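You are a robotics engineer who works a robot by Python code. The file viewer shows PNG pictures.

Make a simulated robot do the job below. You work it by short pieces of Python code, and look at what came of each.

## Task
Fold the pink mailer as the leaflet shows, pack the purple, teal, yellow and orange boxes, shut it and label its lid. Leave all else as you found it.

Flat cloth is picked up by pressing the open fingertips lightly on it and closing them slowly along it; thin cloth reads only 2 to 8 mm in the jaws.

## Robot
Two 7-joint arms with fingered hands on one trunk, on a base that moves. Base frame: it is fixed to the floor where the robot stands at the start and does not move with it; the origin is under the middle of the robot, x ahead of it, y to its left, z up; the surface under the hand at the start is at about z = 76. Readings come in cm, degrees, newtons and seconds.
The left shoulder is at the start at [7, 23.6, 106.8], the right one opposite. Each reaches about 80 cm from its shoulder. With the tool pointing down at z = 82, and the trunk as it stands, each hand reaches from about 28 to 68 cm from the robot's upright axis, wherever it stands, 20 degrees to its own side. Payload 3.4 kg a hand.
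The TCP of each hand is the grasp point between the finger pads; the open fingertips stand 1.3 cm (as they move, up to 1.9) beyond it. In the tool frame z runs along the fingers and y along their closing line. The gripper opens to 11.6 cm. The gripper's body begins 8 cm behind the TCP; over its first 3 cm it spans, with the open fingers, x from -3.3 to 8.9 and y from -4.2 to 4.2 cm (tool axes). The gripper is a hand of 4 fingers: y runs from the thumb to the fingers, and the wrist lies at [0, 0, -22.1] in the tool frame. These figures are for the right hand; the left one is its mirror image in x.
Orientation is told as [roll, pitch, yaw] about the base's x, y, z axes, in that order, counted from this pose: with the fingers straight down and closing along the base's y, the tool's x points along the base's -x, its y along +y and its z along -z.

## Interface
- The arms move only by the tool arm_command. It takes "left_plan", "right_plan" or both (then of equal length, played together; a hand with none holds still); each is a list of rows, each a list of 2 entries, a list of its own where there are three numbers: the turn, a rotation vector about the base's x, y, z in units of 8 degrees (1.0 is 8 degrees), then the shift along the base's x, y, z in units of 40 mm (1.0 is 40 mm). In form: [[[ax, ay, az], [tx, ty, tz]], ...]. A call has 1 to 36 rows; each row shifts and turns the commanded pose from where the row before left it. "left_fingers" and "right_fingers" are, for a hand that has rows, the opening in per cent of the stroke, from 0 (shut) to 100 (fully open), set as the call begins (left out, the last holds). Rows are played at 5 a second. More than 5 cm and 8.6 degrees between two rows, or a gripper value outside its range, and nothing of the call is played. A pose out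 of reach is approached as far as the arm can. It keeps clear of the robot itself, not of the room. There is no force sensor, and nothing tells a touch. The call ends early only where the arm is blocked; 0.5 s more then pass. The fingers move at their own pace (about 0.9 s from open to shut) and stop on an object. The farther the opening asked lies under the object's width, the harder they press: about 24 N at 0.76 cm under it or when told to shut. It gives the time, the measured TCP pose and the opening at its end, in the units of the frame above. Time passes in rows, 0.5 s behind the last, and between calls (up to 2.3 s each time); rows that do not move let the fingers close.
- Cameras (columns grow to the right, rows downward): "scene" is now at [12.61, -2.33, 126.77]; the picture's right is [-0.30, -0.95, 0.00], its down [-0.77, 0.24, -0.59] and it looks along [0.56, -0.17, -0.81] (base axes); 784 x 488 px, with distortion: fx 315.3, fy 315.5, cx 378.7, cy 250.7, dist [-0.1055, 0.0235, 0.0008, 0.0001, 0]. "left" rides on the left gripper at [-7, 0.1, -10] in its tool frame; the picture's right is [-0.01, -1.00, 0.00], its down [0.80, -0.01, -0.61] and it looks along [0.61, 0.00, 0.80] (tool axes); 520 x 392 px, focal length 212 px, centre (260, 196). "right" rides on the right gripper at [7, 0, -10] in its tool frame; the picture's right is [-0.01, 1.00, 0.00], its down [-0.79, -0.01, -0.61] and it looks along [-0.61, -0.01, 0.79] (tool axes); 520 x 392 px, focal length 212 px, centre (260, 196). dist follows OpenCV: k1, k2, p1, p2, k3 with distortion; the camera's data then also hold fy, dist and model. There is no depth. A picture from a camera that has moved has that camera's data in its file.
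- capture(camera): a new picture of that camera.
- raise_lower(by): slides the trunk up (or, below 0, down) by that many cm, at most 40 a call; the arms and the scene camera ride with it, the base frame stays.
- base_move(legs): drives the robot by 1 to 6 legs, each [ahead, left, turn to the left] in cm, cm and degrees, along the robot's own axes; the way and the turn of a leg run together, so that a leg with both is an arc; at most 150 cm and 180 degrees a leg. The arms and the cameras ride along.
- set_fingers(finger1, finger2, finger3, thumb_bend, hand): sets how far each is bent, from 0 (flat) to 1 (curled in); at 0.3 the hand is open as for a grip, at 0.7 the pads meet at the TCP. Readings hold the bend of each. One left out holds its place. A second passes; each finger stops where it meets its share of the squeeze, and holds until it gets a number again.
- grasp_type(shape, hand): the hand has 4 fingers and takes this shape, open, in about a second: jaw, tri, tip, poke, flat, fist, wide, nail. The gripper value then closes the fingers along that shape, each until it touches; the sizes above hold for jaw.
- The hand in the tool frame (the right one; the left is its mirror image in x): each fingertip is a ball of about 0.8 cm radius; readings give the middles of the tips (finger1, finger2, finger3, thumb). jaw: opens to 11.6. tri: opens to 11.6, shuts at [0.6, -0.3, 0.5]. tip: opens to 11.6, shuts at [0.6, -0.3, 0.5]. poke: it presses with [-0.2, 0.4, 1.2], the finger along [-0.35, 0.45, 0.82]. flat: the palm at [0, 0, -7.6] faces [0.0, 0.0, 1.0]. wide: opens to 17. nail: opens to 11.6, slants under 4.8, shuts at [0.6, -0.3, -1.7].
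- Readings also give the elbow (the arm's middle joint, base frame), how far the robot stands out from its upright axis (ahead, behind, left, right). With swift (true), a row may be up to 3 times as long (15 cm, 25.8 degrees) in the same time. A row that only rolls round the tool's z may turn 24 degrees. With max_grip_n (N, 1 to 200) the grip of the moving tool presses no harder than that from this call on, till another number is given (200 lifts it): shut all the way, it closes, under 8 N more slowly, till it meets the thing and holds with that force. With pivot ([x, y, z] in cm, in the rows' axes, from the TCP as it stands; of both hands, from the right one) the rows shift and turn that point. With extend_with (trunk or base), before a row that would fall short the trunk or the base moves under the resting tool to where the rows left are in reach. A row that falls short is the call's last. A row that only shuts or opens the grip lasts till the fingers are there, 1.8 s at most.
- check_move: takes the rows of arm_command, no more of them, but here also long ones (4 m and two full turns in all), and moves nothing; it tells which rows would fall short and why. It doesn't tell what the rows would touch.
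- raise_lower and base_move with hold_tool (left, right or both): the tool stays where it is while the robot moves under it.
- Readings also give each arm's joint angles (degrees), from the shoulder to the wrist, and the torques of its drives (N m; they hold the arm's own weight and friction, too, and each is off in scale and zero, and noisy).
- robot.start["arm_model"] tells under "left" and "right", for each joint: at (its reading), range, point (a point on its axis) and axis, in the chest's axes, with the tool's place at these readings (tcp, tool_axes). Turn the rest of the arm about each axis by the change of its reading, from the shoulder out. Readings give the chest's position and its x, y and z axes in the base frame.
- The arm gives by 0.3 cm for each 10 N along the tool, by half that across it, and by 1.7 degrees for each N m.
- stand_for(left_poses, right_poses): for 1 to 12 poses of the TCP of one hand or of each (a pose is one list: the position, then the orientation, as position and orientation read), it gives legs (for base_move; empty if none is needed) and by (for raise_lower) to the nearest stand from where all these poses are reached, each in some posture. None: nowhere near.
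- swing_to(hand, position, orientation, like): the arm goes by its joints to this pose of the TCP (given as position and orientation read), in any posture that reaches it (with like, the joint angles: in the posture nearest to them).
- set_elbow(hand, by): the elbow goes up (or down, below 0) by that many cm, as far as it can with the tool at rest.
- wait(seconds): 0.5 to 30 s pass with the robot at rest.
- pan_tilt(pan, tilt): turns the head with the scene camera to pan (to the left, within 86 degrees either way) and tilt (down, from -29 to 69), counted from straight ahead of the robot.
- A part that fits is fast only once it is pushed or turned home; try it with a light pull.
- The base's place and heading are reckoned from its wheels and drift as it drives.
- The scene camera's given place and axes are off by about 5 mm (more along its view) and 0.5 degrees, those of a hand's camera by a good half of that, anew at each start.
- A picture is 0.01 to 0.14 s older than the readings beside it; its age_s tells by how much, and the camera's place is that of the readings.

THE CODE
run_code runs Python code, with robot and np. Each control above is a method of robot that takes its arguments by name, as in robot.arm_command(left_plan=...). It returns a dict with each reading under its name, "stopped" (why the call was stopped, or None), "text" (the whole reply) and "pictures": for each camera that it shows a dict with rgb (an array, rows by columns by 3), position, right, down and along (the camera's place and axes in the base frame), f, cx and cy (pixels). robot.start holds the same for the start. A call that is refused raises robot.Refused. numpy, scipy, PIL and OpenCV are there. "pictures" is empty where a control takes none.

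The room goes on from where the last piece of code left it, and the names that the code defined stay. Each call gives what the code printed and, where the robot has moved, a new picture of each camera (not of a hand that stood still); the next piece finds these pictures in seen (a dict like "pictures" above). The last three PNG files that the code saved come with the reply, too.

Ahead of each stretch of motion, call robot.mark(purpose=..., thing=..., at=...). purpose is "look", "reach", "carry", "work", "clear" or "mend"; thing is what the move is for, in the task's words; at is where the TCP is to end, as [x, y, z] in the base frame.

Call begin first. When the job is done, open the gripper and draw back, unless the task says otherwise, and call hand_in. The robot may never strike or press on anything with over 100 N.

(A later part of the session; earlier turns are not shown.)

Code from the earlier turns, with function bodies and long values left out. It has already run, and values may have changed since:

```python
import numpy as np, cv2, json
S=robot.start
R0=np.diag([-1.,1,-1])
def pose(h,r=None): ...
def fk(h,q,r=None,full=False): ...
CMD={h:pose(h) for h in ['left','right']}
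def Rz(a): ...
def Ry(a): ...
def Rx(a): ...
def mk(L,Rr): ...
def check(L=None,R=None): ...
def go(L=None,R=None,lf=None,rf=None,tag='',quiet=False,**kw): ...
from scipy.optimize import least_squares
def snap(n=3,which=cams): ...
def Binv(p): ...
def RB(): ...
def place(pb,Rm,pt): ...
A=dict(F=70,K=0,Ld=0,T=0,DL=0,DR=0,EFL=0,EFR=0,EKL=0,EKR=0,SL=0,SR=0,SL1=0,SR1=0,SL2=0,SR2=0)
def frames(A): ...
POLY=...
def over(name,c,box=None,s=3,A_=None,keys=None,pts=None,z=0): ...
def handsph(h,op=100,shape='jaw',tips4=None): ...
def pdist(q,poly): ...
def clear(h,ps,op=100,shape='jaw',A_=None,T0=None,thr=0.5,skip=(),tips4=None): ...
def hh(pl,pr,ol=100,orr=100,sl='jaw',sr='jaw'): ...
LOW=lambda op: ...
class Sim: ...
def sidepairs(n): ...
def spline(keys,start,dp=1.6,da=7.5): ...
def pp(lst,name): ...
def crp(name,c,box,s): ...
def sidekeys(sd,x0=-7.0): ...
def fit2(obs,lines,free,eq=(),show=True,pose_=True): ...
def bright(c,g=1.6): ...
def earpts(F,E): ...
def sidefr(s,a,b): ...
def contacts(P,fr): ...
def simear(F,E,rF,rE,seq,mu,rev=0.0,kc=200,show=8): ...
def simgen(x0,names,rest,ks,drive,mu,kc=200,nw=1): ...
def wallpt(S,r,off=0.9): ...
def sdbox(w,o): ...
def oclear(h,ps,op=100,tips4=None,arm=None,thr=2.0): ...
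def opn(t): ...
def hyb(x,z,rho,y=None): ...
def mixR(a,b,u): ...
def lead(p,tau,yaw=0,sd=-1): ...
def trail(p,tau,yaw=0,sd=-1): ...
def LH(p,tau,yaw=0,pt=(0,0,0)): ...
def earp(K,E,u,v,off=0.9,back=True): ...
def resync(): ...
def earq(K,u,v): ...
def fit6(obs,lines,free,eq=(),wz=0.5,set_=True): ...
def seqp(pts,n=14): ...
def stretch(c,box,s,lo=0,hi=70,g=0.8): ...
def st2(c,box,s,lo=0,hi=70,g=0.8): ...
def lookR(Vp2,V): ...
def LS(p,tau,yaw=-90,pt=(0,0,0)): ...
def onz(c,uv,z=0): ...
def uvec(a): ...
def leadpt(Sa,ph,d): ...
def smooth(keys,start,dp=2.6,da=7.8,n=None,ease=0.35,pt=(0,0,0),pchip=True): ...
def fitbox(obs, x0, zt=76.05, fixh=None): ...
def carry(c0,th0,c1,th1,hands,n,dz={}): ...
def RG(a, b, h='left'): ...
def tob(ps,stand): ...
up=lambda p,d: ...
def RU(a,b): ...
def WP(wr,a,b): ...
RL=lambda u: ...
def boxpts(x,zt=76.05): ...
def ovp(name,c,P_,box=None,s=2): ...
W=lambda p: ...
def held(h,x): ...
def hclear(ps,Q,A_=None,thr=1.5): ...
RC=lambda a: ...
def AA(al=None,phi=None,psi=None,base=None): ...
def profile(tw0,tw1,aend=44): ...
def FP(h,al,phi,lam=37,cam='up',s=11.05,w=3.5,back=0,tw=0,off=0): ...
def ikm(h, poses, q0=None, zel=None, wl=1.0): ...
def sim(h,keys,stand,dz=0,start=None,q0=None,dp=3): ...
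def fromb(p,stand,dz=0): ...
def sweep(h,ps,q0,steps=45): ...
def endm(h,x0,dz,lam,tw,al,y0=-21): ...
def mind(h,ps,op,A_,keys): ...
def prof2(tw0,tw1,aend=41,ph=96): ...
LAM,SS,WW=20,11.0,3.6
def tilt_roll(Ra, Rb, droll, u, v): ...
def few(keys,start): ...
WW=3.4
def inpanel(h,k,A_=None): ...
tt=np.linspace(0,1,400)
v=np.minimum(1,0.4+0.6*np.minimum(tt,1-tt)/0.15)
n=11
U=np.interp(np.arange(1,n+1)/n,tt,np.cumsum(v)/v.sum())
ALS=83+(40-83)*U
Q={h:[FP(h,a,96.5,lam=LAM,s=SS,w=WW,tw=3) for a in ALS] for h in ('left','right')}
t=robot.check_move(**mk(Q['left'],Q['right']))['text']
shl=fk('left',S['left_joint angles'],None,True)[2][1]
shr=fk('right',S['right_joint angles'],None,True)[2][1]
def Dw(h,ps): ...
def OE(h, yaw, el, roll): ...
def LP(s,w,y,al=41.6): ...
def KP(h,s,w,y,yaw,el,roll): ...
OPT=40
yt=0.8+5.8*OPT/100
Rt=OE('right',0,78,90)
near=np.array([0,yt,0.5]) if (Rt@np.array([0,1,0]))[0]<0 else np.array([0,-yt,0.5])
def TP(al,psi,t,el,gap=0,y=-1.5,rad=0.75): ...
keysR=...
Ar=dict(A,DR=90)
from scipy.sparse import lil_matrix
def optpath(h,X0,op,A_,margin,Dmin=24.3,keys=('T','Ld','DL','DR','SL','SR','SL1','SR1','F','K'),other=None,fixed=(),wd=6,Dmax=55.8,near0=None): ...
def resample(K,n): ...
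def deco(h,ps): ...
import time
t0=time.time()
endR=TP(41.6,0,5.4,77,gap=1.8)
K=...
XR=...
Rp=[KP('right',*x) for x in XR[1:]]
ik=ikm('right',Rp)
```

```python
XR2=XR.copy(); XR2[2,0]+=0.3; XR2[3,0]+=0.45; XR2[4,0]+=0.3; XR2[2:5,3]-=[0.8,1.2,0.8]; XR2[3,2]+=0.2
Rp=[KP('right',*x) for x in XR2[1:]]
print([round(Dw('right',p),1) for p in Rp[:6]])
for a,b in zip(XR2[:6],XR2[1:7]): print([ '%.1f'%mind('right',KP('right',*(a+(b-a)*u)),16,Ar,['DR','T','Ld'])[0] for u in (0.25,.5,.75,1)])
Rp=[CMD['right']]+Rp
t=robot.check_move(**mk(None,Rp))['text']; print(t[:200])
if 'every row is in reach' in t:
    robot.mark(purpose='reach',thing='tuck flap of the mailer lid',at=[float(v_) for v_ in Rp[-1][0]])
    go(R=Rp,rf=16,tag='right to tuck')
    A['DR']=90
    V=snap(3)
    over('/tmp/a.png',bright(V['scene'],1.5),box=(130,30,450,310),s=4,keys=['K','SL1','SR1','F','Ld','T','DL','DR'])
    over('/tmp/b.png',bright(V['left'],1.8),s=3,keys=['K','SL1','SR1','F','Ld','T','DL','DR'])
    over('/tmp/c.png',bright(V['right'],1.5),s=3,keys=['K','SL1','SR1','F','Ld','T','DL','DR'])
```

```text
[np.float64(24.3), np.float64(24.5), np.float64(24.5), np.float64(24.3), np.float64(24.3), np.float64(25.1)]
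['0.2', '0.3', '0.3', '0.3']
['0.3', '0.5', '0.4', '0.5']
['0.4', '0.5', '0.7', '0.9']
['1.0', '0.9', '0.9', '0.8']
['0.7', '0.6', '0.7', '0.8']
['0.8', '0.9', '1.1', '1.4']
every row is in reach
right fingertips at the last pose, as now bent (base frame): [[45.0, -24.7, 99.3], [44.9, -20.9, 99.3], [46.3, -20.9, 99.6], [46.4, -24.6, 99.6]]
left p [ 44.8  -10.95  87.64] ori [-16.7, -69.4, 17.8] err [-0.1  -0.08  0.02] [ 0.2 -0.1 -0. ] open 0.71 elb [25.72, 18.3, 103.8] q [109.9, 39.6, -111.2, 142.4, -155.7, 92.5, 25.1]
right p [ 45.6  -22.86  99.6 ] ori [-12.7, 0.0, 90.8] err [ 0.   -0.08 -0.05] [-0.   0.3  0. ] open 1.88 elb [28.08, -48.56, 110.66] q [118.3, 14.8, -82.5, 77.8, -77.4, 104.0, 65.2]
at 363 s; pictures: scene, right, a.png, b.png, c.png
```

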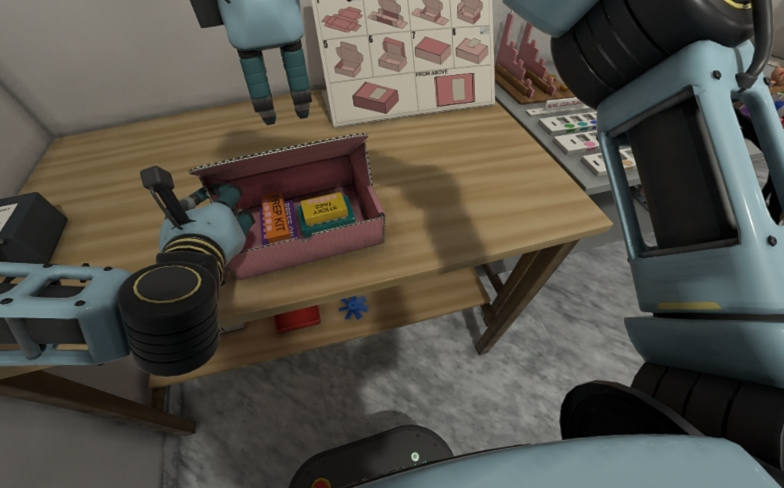

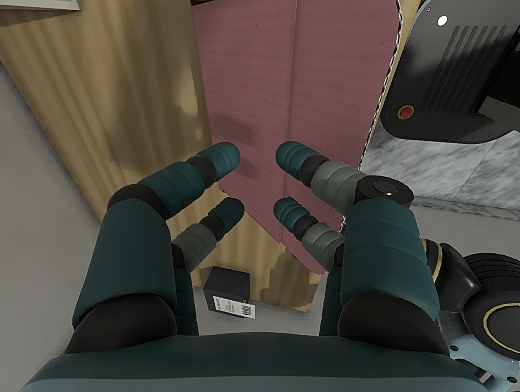

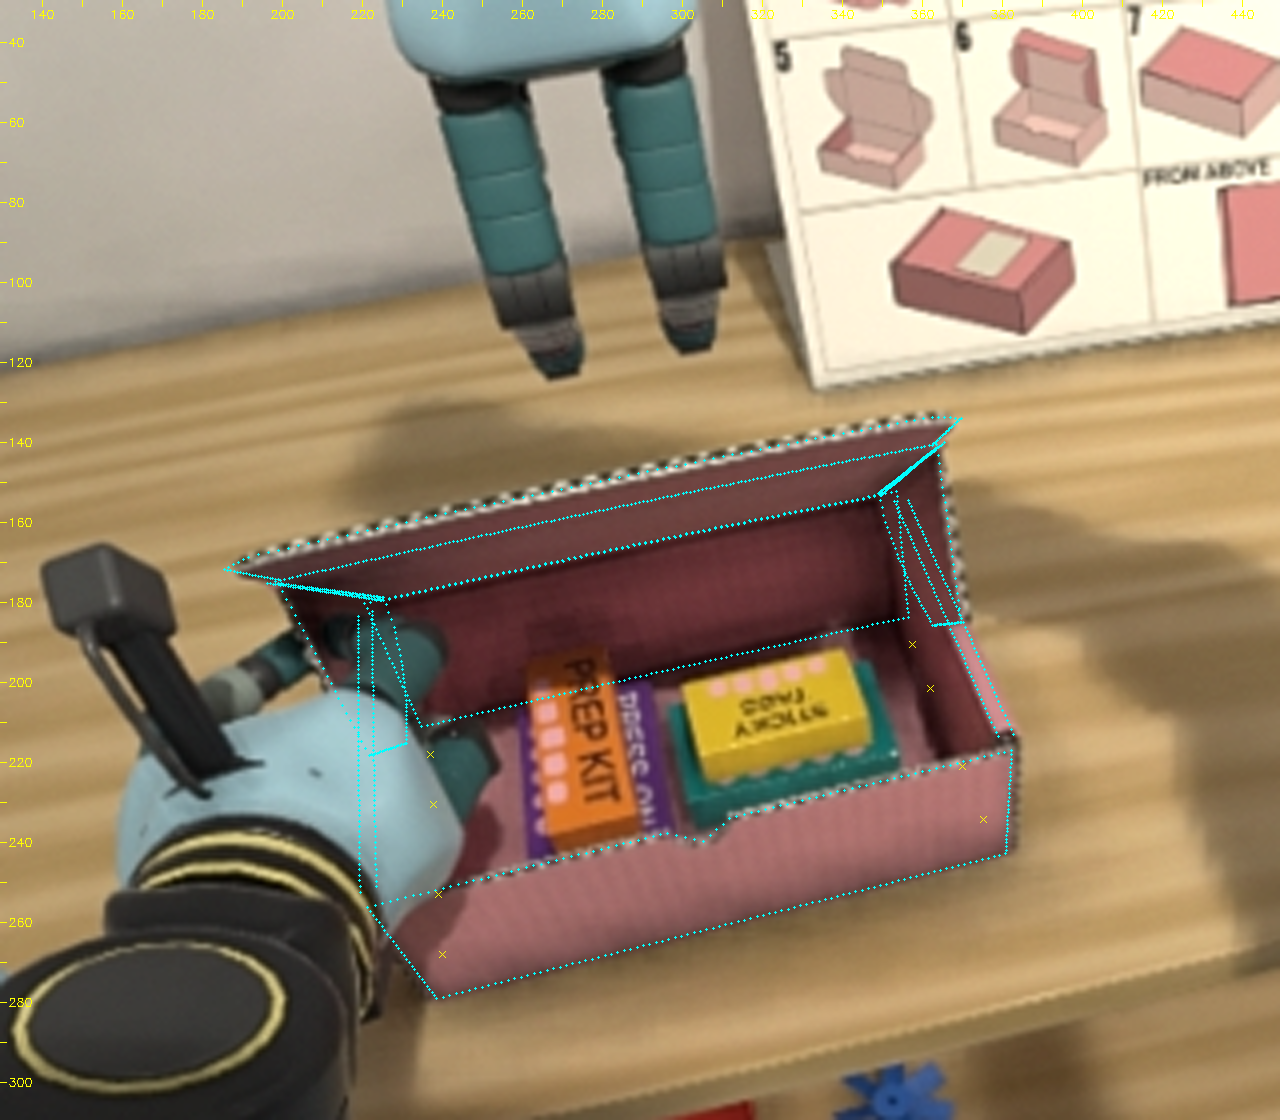

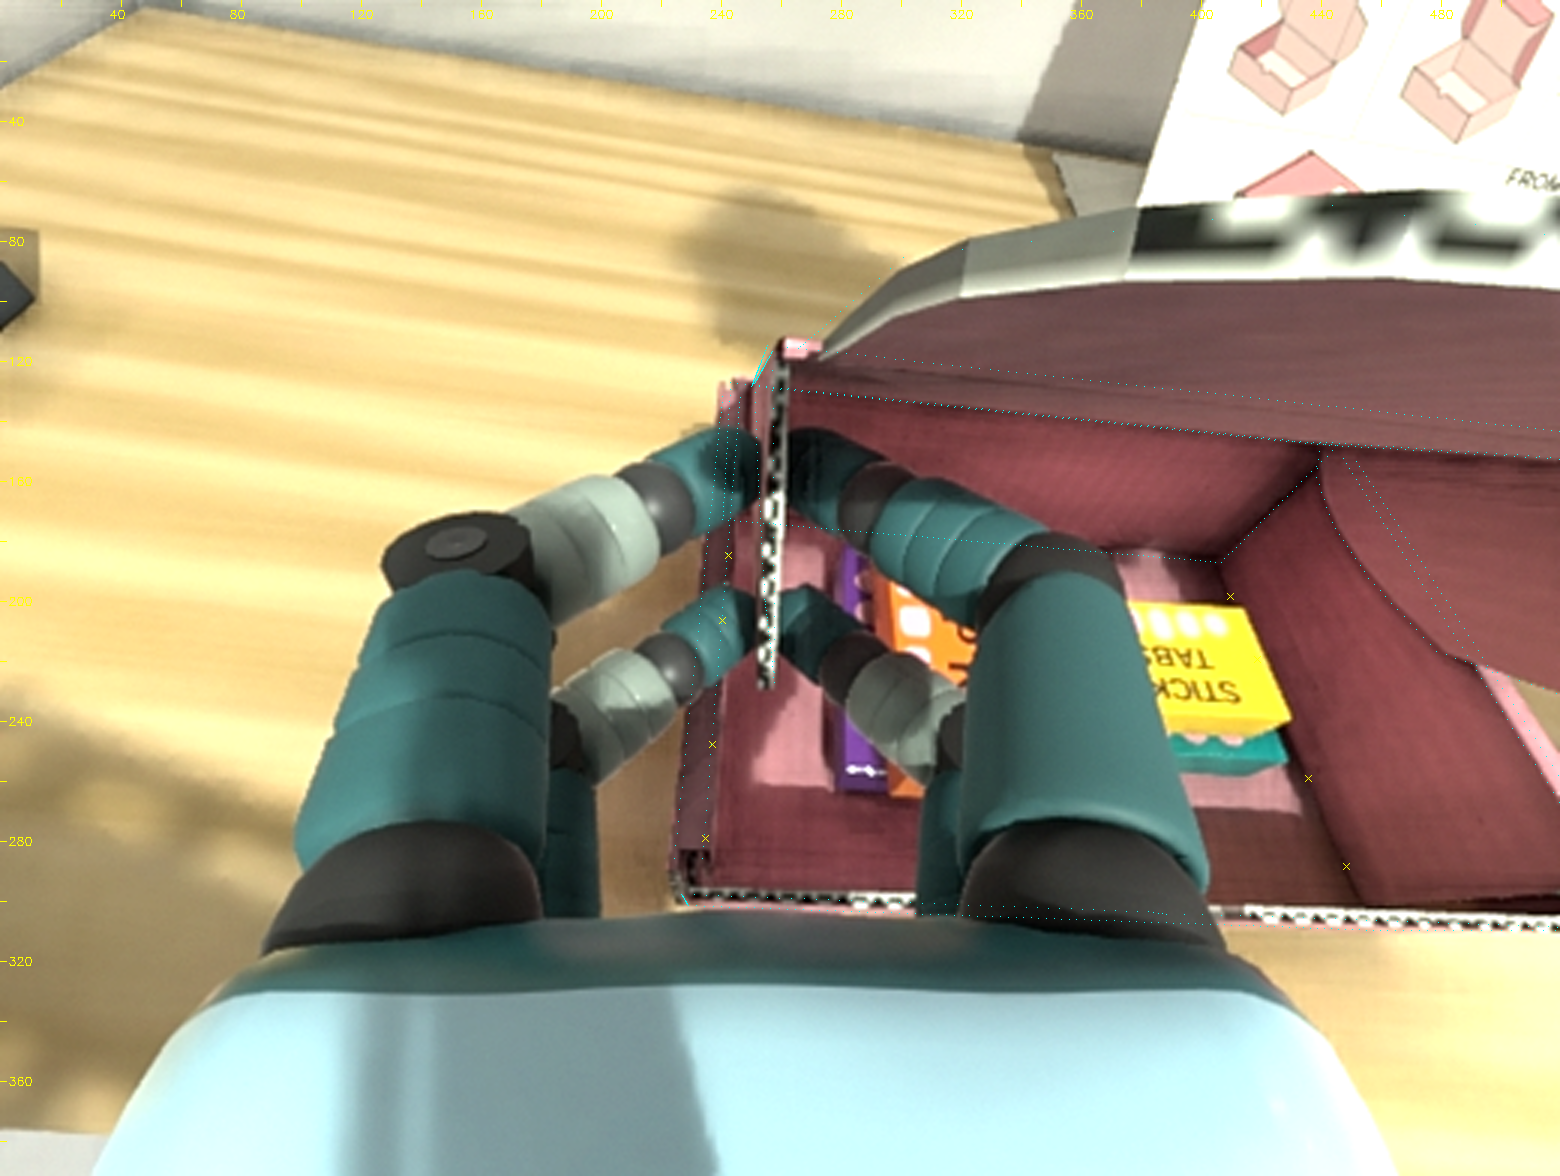

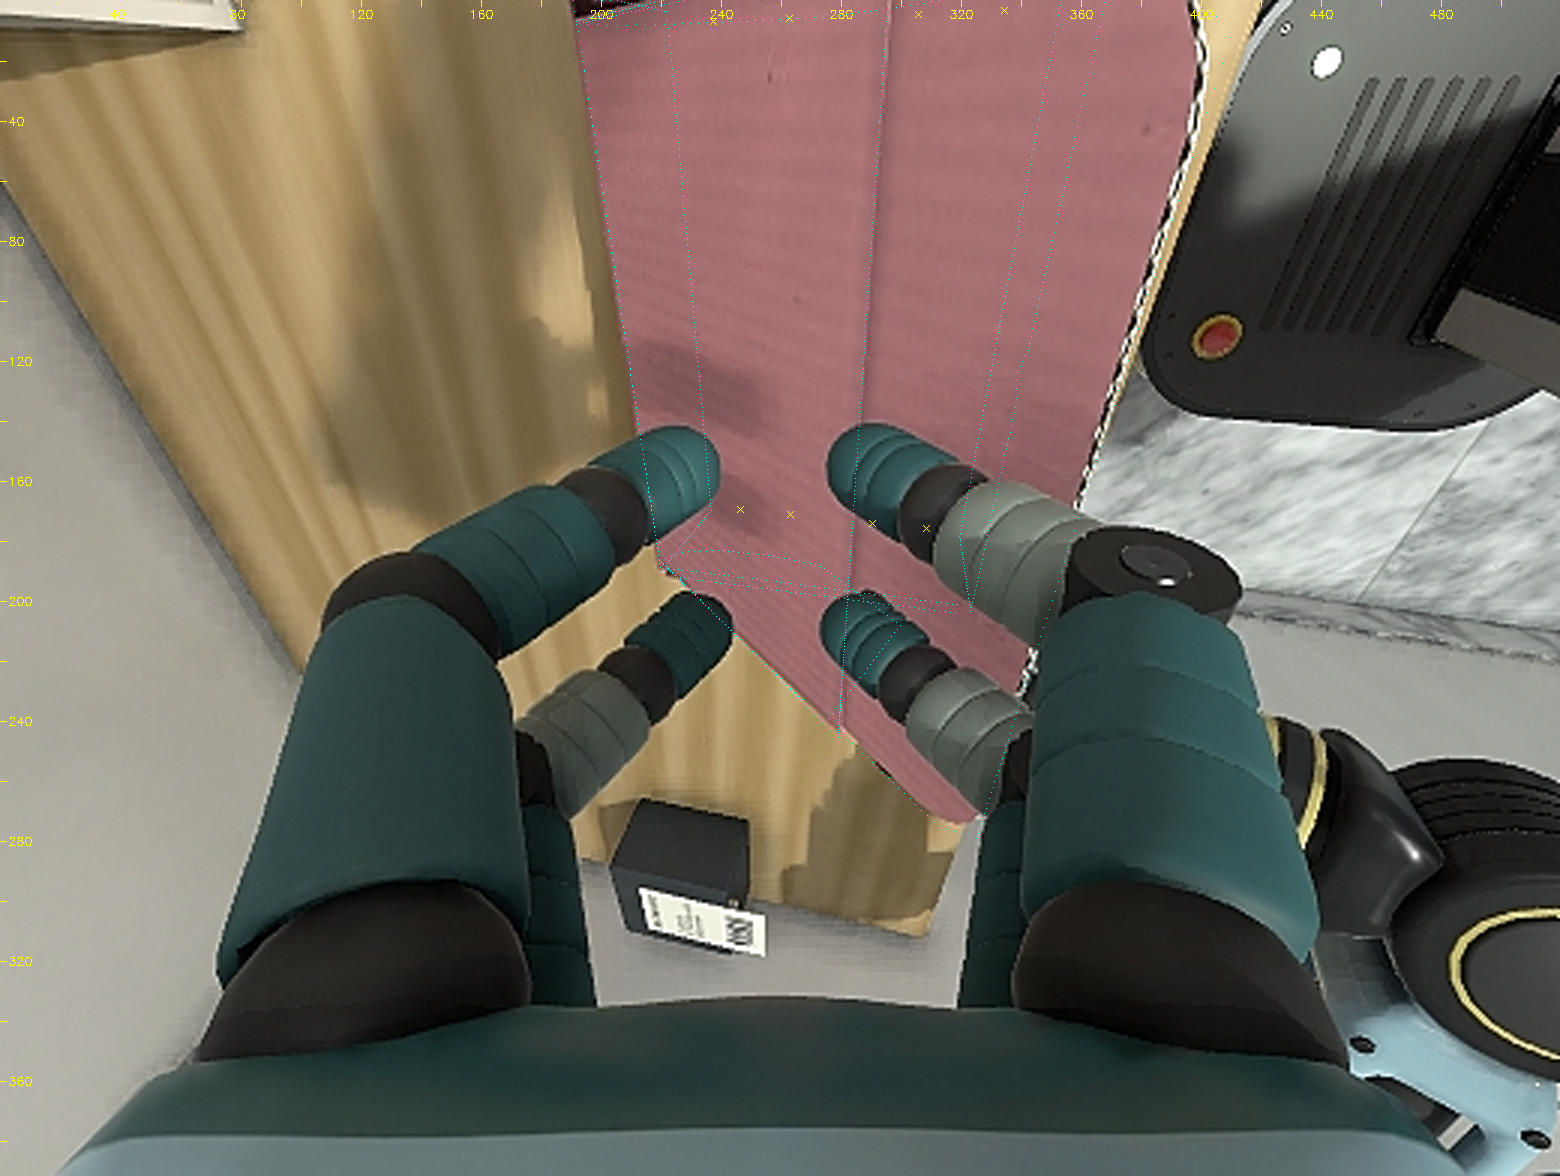

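```python
YP=1.0
def tcon(al,psi,el,t0=5.5): return t0-0.75*np.radians((psi-al+41.6)-(77-el))   # pad rolls toward the crease
PS1=26
press=[TP(41.6,0,5.5,77,gap=0.3,y=YP)]+[TP(41.6,p,tcon(41.6,p,77-p*0.15),77-p*0.15,y=YP) for p in (7,14,20,PS1)]
print([clear('right',p,OPT,A_=dict(A,T=ps_),thr=0.4) for p,ps_ in zip(press,(0,7,14,20,PS1))])
print('left vs tuck',[mind('left',CMD['left'],4,dict(A,T=p),['T']) for p in (20,26,30,34)],mind('left',CMD['left'],16,dict(A,T=26),['T']))
RBK=RB()@Rx(-32)@Ry(-3)@R0
bk=place((9.35,0.5,4.9),RBK,(1.9,0,0.5))
print(bk[0],Dw('left',bk),clear('left',bk,35,thr=1.5),hh(bk,press[-1],35,OPT))
Al=dict(A,T=PS1,DL=90)
K=[deco('left',CMD['left']),(14.4,4.8,11,12,20,-6),(15,5,17.5,27,22,-6),(14,1,19,22,35,-12),(11,-3,18.5,8,48,-25)]
XL=optpath('left',resample(K,12),16,Al,0.8,keys=('T','Ld','DL','SL','SL1','F'),other=('right',press[-1],OPT),near0={'DL':0.15,'Ld':0.5,'T':0.4})
Lp=[KP('left',*x) for x in XL[1:]]
ik=ikm('left',Lp)
for i,(p,k) in enumerate(zip(Lp,ik)): print(i,XL[i+1].round(1),k[0].round(0),'D %.1f'%Dw('left',p),clear('left',p,16,A_=Al,thr=0.7))
check(L=Lp)
```

```text
['T/f1tip_0.2 T/f2tip_0.3', 'T/f1mid_0.3 T/f1tip_-0.1 T/f2mid_0.3 T/f2tip_-0.1', 'T/f1mid_0.3 T/f1tip_-0.1 T/f2mid_0.3 T/f2tip_-0.1', 'T/f1mid_0.4 T/f1tip_-0.0 T/f2mid_0.4 T/f2tip_-0.1', 'T/f1tip_-0.1 T/f2tip_-0.1']
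left vs tuck [(1.4924764161165174, 'T/thprox'), (0.8558436610813362, 'T/palm'), (0.43947228091262147, 'T/thprox'), (0.025455916654544275, 'T/thprox')] (0.8558436610813362, 'T/palm')
[ 59.0010155  -20.28425318  81.64777141] 55.15010346335219 K/f2prox_-0.4 K/f2mid_-0.2 K/f2tip_0.5 K/f3mid_0.2 K/f3tip_0.2 Ld/f2prox_-0.4 Ld/f2mid^0.1 Ld/f3mid_0.2 Ld/f3tip_0.2 block-f3tip 8.3
0 [12.2  4.5 10.6  4.  21.3 -7.9] [ 110.   35. -109.  142. -149.  100.   31.] D 24.3 DL/f2tip_0.5 DL/thtip^0.7
1 [13.3  5.4 11.   8.4 22.8 -9.6] [ 117.   30. -112.  142. -139.  102.   41.] D 24.3 DL/thtip^0.4
2 [ 13.9   6.   11.9  11.9  24.5 -11.3] [ 123.   27. -114.  142. -132.  101.   48.] D 24.3 DL/thtip^0.5
3 [ 13.6   6.2  13.1  13.9  26.5 -13. ] [ 123.   29. -114.  142. -130.  100.   49.] D 24.3 
4 [ 13.    6.1  14.4  14.6  28.7 -14.7] [ 123.   33. -115.  142. -129.   98.   48.] D 24.3 
5 [ 12.5   5.4  15.7  14.1  31.3 -16.6] [ 124.   39. -115.  142. -129.   94.   44.] D 24.5 
6 [ 12.1   4.1  16.5  13.2  34.3 -18.3] [ 125.   43. -114.  140. -126.   90.   39.] D 25.4 
7 [ 11.7   2.6  17.2  12.   37.6 -20. ] [ 126.   47. -112.  136. -121.   86.   33.] D 26.9 
8 [ 11.5   0.8  17.7  10.7  41.  -21.7] [ 127.   49. -111.  132. -116.   82.   27.] D 28.9 
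9 [ 11.2  -1.1  18.1   9.4  44.5 -23.3] [ 127.   49. -109.  126. -110.   80.   21.] D 31.3 
10 [ 11.   -3.   18.5   8.   48.  -25. ] [ 128.   49. -107.  120. -105.   79.   15.] D 34.0 
every row is in reach
left fingertips at the last pose, as now bent (base frame): [[50.2, -1.2, 93.6], [47.9, -3.1, 91.2], [48.6, -4.4, 91.6], [50.9, -2.6, 93.9]]
at 363 s; pictures: scene
```

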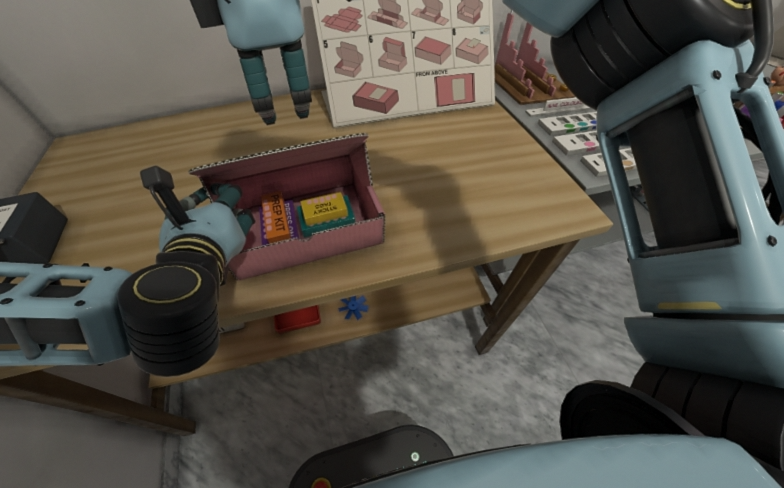

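```python
Rp=smooth([press[0]],CMD['right'],n=3)+press[1:]
robot.mark(purpose='work',thing='tuck flap of the mailer lid',at=[float(v_) for v_ in Rp[-1][0]])
go(R=Rp,rf=OPT,tag='start tuck')
A['T']=PS1
print(inpanel('right','T'))
V=snap(3)
KS=['K','SL1','SR1','F','Ld','T','DL','DR']
over('/tmp/a.png',bright(V['scene'],1.5),box=(130,50,450,310),s=4,keys=KS)
over('/tmp/b.png',bright(V['left'],1.8),s=3,keys=KS)
over('/tmp/c.png',bright(V['right'],1.5),s=3,keys=KS)
```

```text
left p [ 44.79 -10.99  87.46] ori [-16.9, -69.6, 17.8] err [-0.11 -0.12 -0.16] [ 0.2 -0.3 -0.2] open 0.7 elb [25.62, 18.16, 104.07] q [109.7, 39.5, -111.6, 142.4, -156.3, 92.5, 25.4]
right p [ 42.83 -20.44  96.68] ori [-16.7, 0.0, 90.8] err [-0.14 -0.12  0.18] [-0.   0.2  0. ] open 4.53 elb [28.12, -48.72, 110.13] q [117.2, 15.3, -83.3, 89.4, -79.9, 99.3, 75.2]
[[34.82 -1.09 -1.2 ]
 [34.66  2.74 -1.24]
 [29.59  2.79 -4.36]
 [29.65 -0.94 -4.39]]
at 365 s; pictures: scene, right, a.png, b.png, c.png
```

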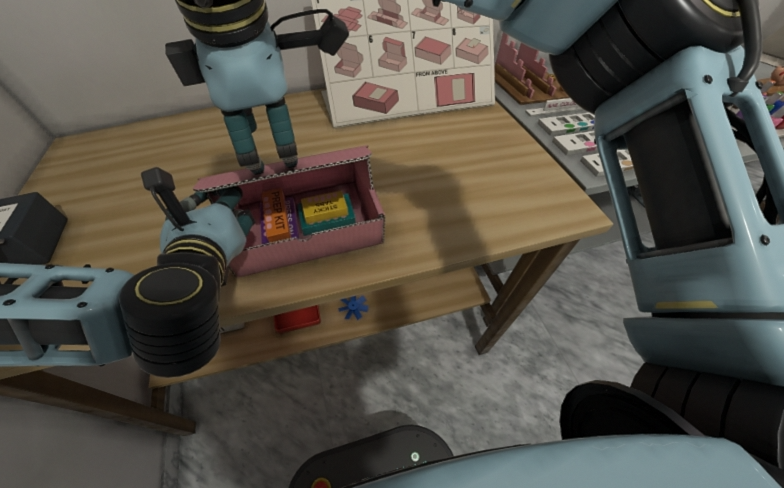

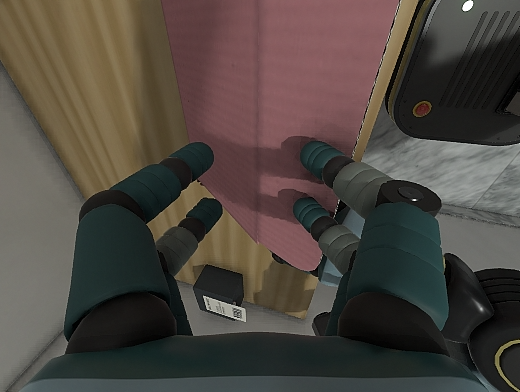

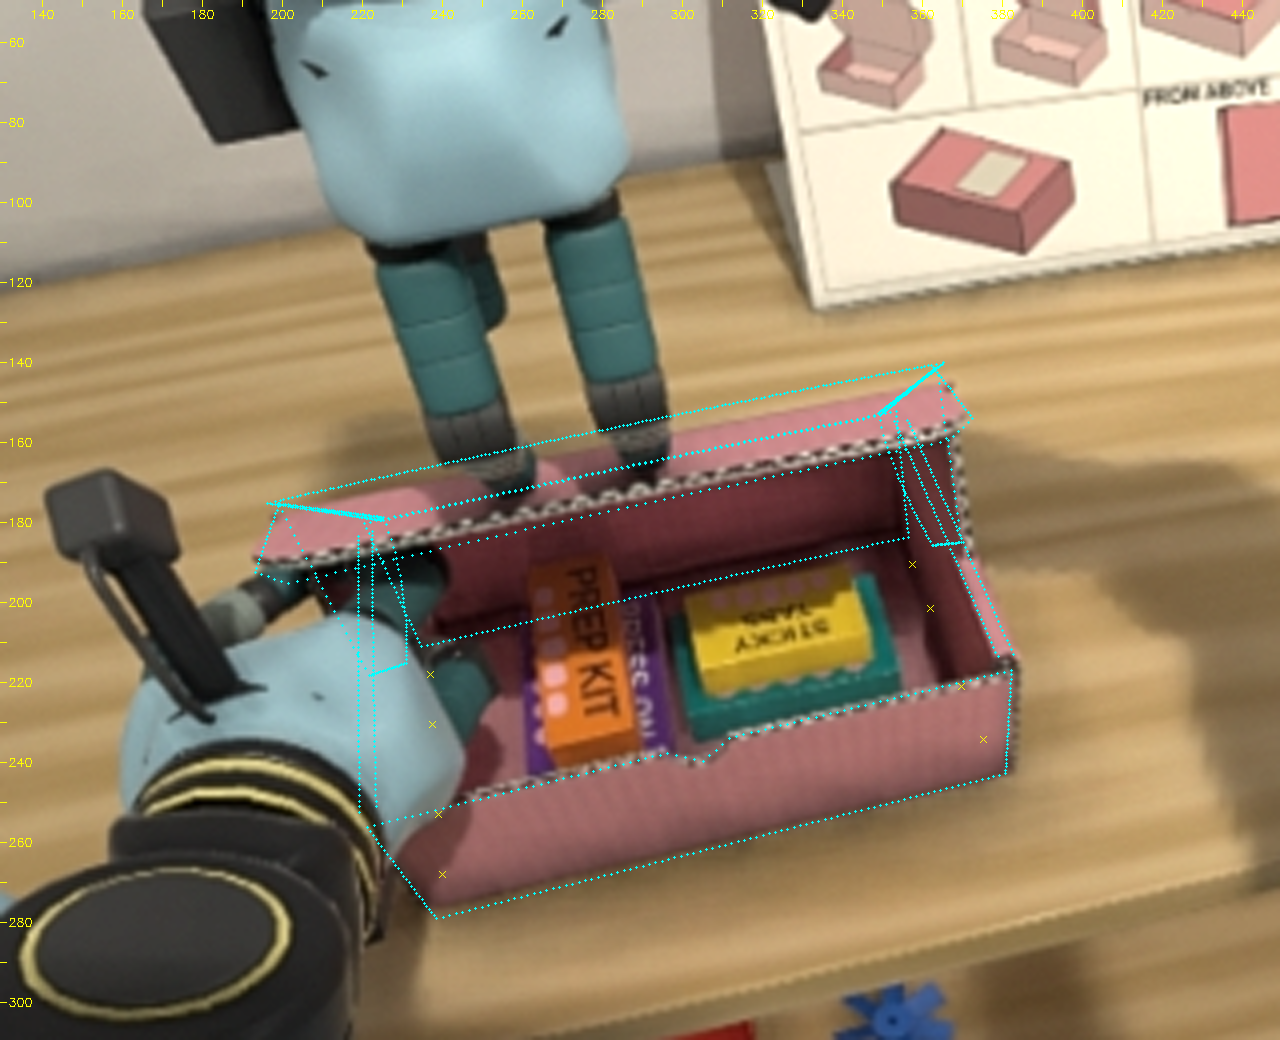

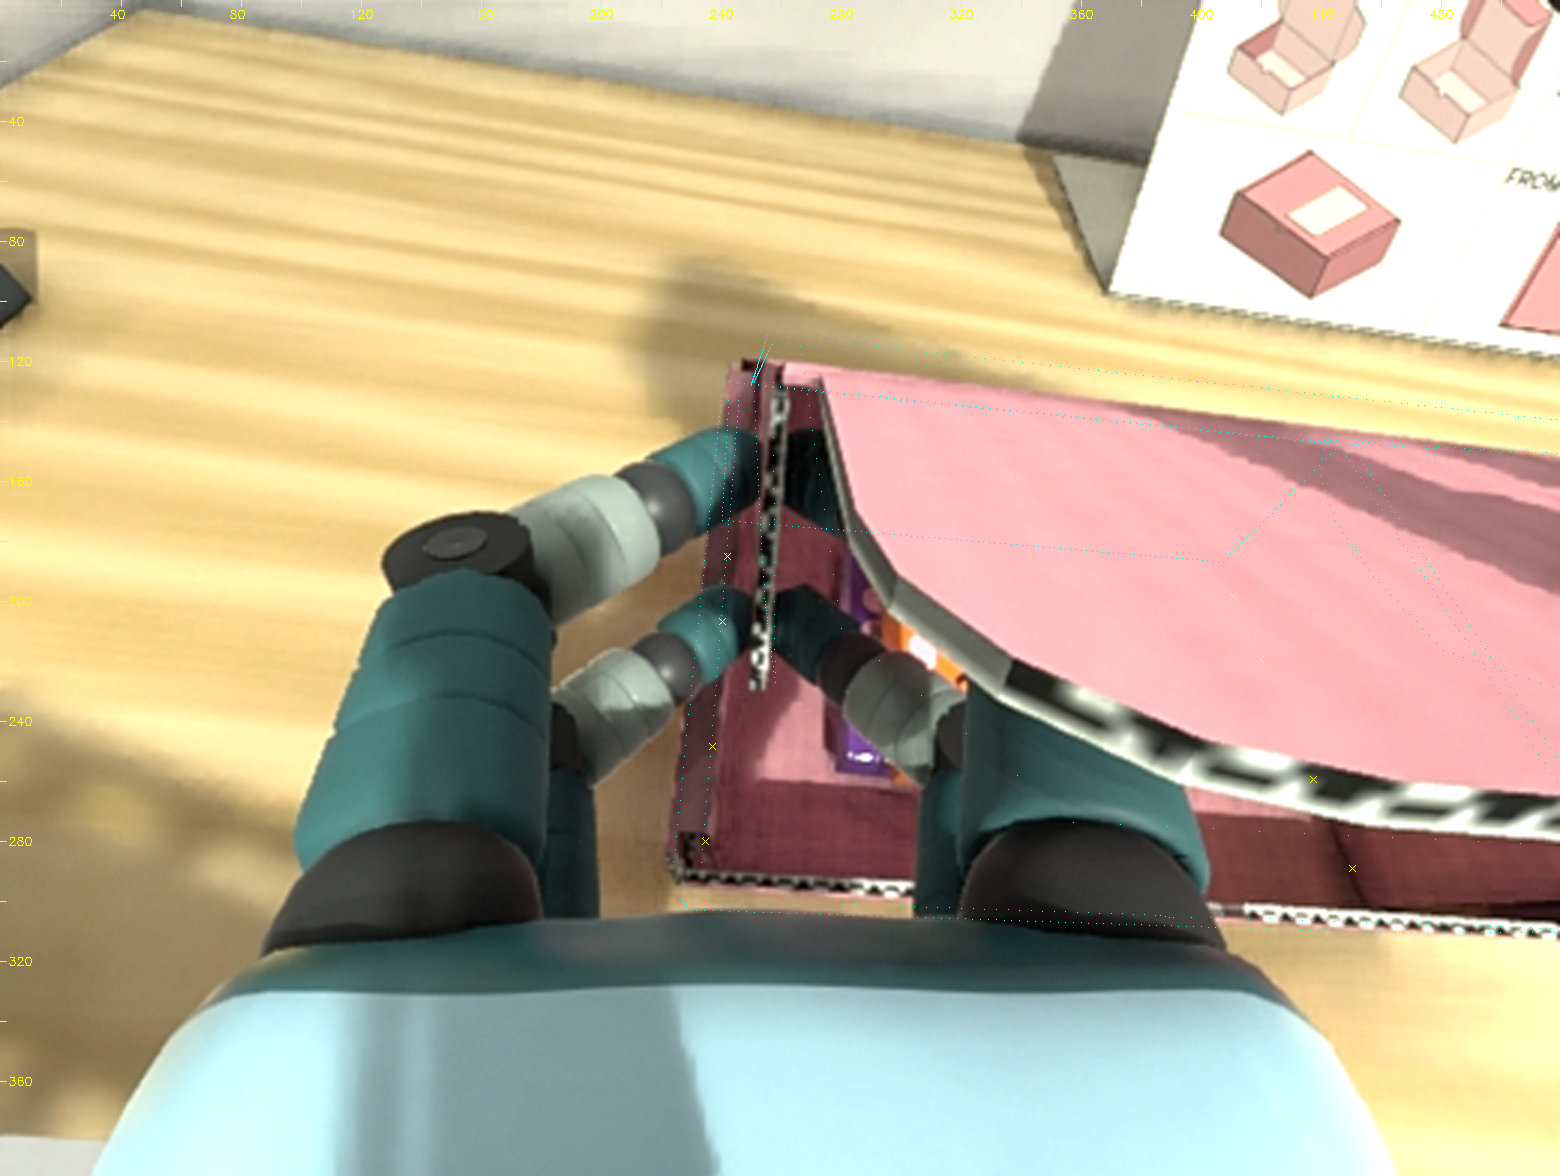

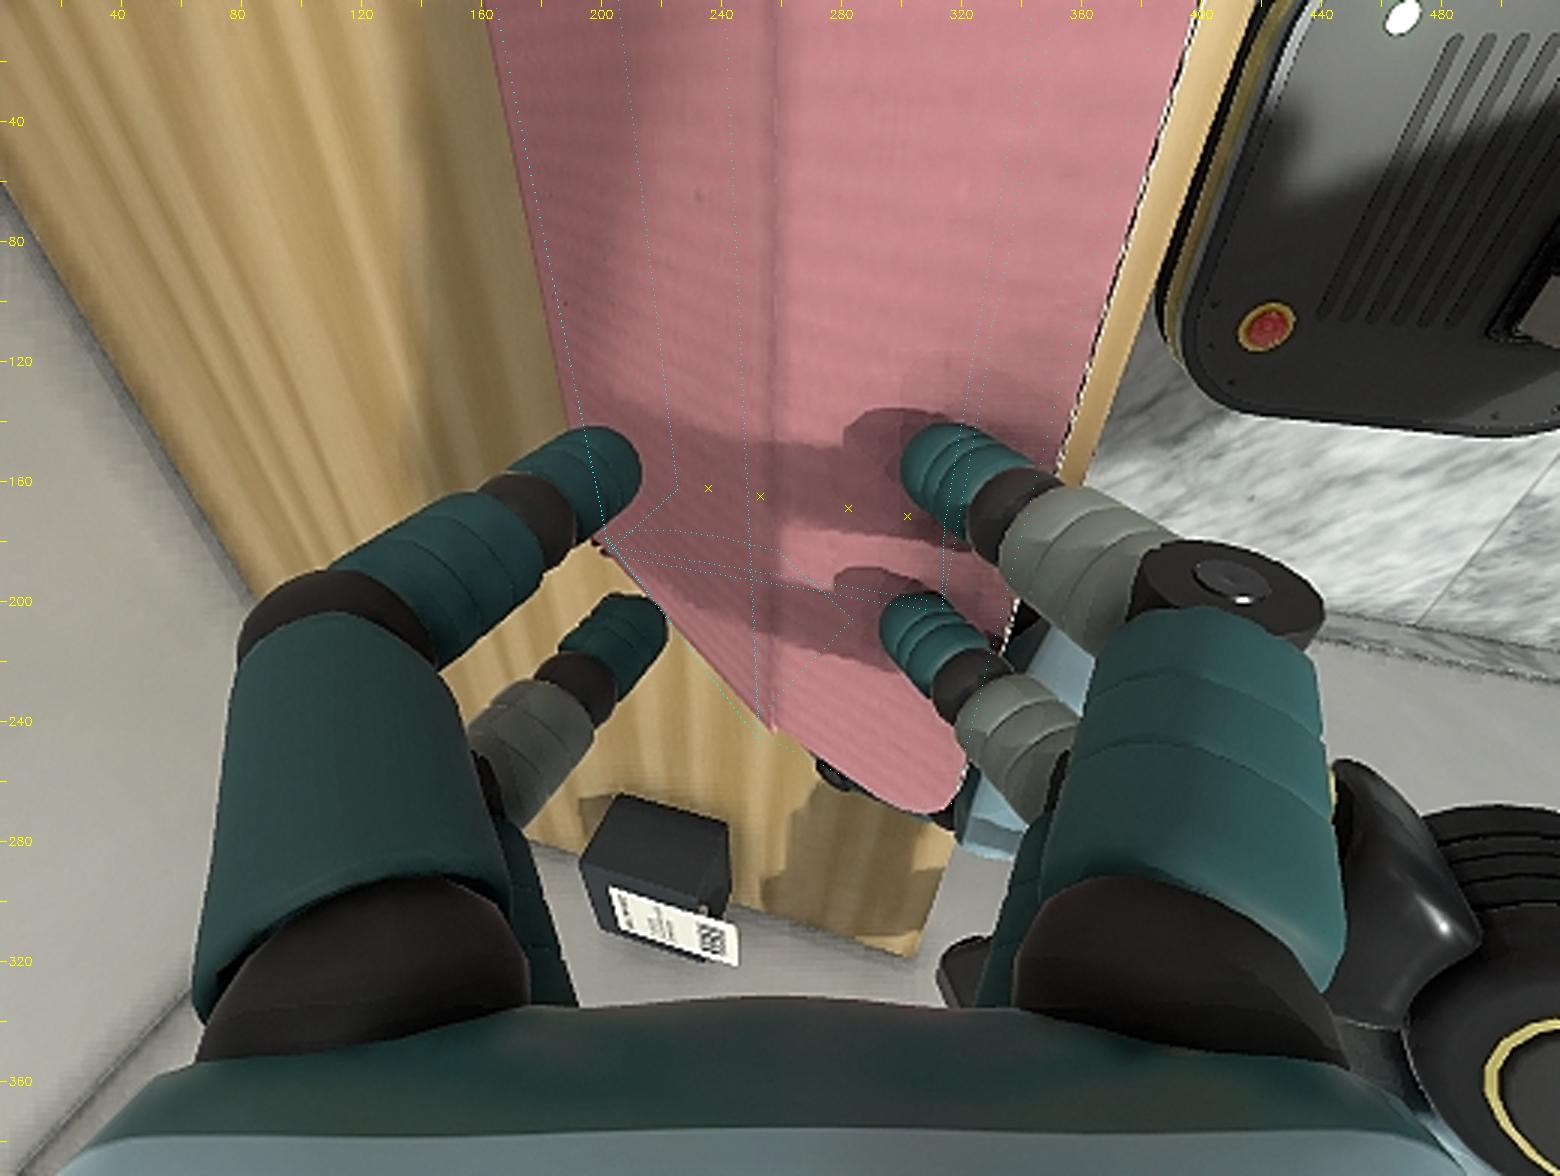

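```python
hov=place((12.2,3.5,8.5),RB()@Rx(-34)@Ry(-9)@R0,(1.9,0,0.5))
mid=place((7.5,14.5,13.5),RB()@Rx(-24)@Ry(-26)@R0,(0,0,0.5))
ex=[KP('left',*x) for x in XL[1:9]]
Lp=[CMD['left']]+ex+smooth([KP('left',*XL[10]),mid,hov],ex[-1],dp=2.4,da=6,ease=0.2)
print(len(Lp))
Al=AA(39,90,20)
for i,p in enumerate(Lp): print(i,Binv(p[0]).round(1),'D %.1f'%Dw('left',p),clear('left',p,16,A_=Al,thr=0.8),hh(p,CMD['right'],16,OPT))
t=robot.check_move(**mk(Lp,None))['text']; print(t[:200])
```

```text
23
0 [-2.8 10.4 11.4] D 24.5 Ld/thmid^0.5 Ld/thtip^0.3 T/thprox^0.6 T/palm^0.5 DL/f1tip_0.6 DL/f2mid_0.6 DL/f2tip_0.2 thprox-f2tip 3.4
1 [-4.4 10.6 11.6] D 24.3 T/thprox^0.6 DL/f2mid_0.7 DL/f2tip_0.3 DL/thtip^0.7 thprox-f2tip 3.2
2 [-5.7 11.  11.7] D 24.3 T/thprox^0.7 DL/thtip^0.3 thprox-f2tip 3.3
3 [-6.5 11.8 11.6] D 24.3 T/thprox^0.7 DL/thtip^0.4 thprox-f2tip 3.9
4 [-6.5 12.9 11.3] D 24.3 T/thprox^0.6 DL/f3tip_0.4 DL/thtip_0.7 thprox-f2tip 4.9
5 [-5.9 14.3 11. ] D 24.3 T/thprox^0.5 DL/f3mid_0.6 DL/f3tip_0.6 thprox-f2tip 6.1
6 [-5.  15.6 11.2] D 24.5 T/thprox^0.6 palm-f2prox 7.1
7 [-3.9 16.5 11.9] D 25.4  palm-f2mid 7.3
8 [-2.6 17.1 12.8] D 26.9  palm-f2mid 7.2
9 [-1.6 17.6 13.9] D 28.4 Ld/f3prox^0.8 wrist-palm 7.1
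10 [-0.1 18.  15.2] D 30.8  wrist-block 6.2
11 [ 1.4 18.  15.2] D 33.0  wrist-block 5.8
12 [ 2.7 17.6 15.1] D 34.8  wrist-block 6.5
13 [ 3.9 17.1 14.9] D 36.5  wrist-block 7.8
14 [ 5.  16.4 14.6] D 38.4  f3prox-f3tip 8.9
15 [ 6.1 15.5 14.3] D 40.5  f3prox-f3tip 9.0
16 [ 7.3 14.6 13.9] D 42.9  f3prox-f3tip 9.2
17 [ 8.6 13.4 13.4] D 45.2  f3prox-f3tip 9.3
18 [ 9.8 11.7 12.6] D 47.5  f3prox-f3tip 9.4
19 [11.1  9.7 11.7] D 49.7  f3prox-f3tip 9.6
20 [12.4  7.3 10.7] D 52.0  palm-f3tip 9.9
21 [13.4  5.3  9.7] D 54.0  block-f3tip 10.1
22 [14.   3.9  9.2] D 55.2  block-f3tip 10.3
every row is in reach
left fingertips at the last pose, as now bent (base frame): [[63.7, -16.5, 85.0], [59.9, -16.8, 84.3], [59.9, -18.0, 85.2], [63.6, -17.8, 85.8]]
at 365 s; pictures: scene
```

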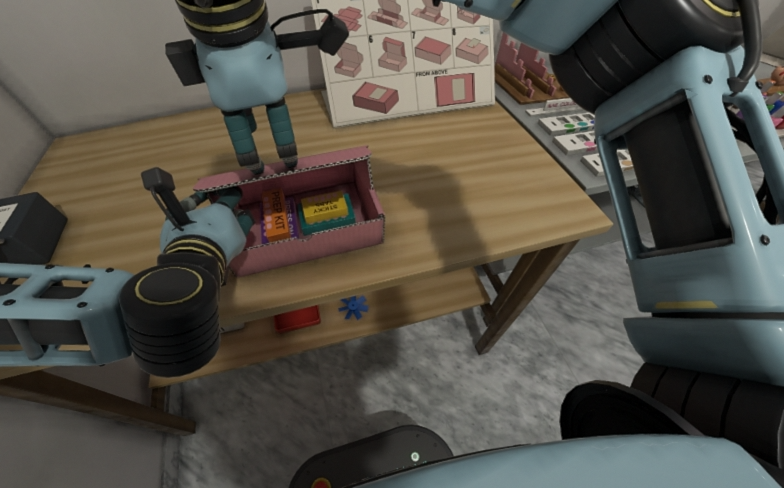

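```python
robot.mark(purpose='clear',thing='left dust flap of the mailer lid',at=[float(v_) for v_ in CMD['left'][0]])
go(L=[CMD['left']],lf=16,tag='left release')
print(inpanel('right','T'))
V=snap(3)
A.update(AA(39,90,20))
over('/tmp/a.png',bright(V['scene'],1.5),box=(130,50,450,310),s=4,keys=KS)
over('/tmp/b.png',bright(V['left'],1.8),s=3,keys=KS)
over('/tmp/c.png',bright(V['right'],1.5),s=3,keys=KS)
```

```text
left p [ 44.94 -10.87  87.48] ori [-17.1, -69.3, 18.0] err [ 0.04 -0.   -0.14] [ 0.  -0.1 -0.2] open 1.85 elb [25.96, 18.22, 104.36] q [109.8, 39.7, -111.4, 142.5, -155.9, 92.4, 25.3]
right p [ 42.87 -20.47  96.55] ori [-16.8, 0.1, 90.7] err [-0.1  -0.15  0.05] [-0.1  0.1 -0.1] open 4.61 elb [27.98, -48.9, 110.06] q [117.1, 15.4, -83.4, 89.7, -80.1, 99.2, 75.4]
[[34.84 -1.06 -0.89]
 [34.85  2.67 -1.01]
 [29.51  2.76 -4.25]
 [29.59 -0.97 -4.29]]
at 366 s; pictures: scene, left, a.png, b.png, c.png
```

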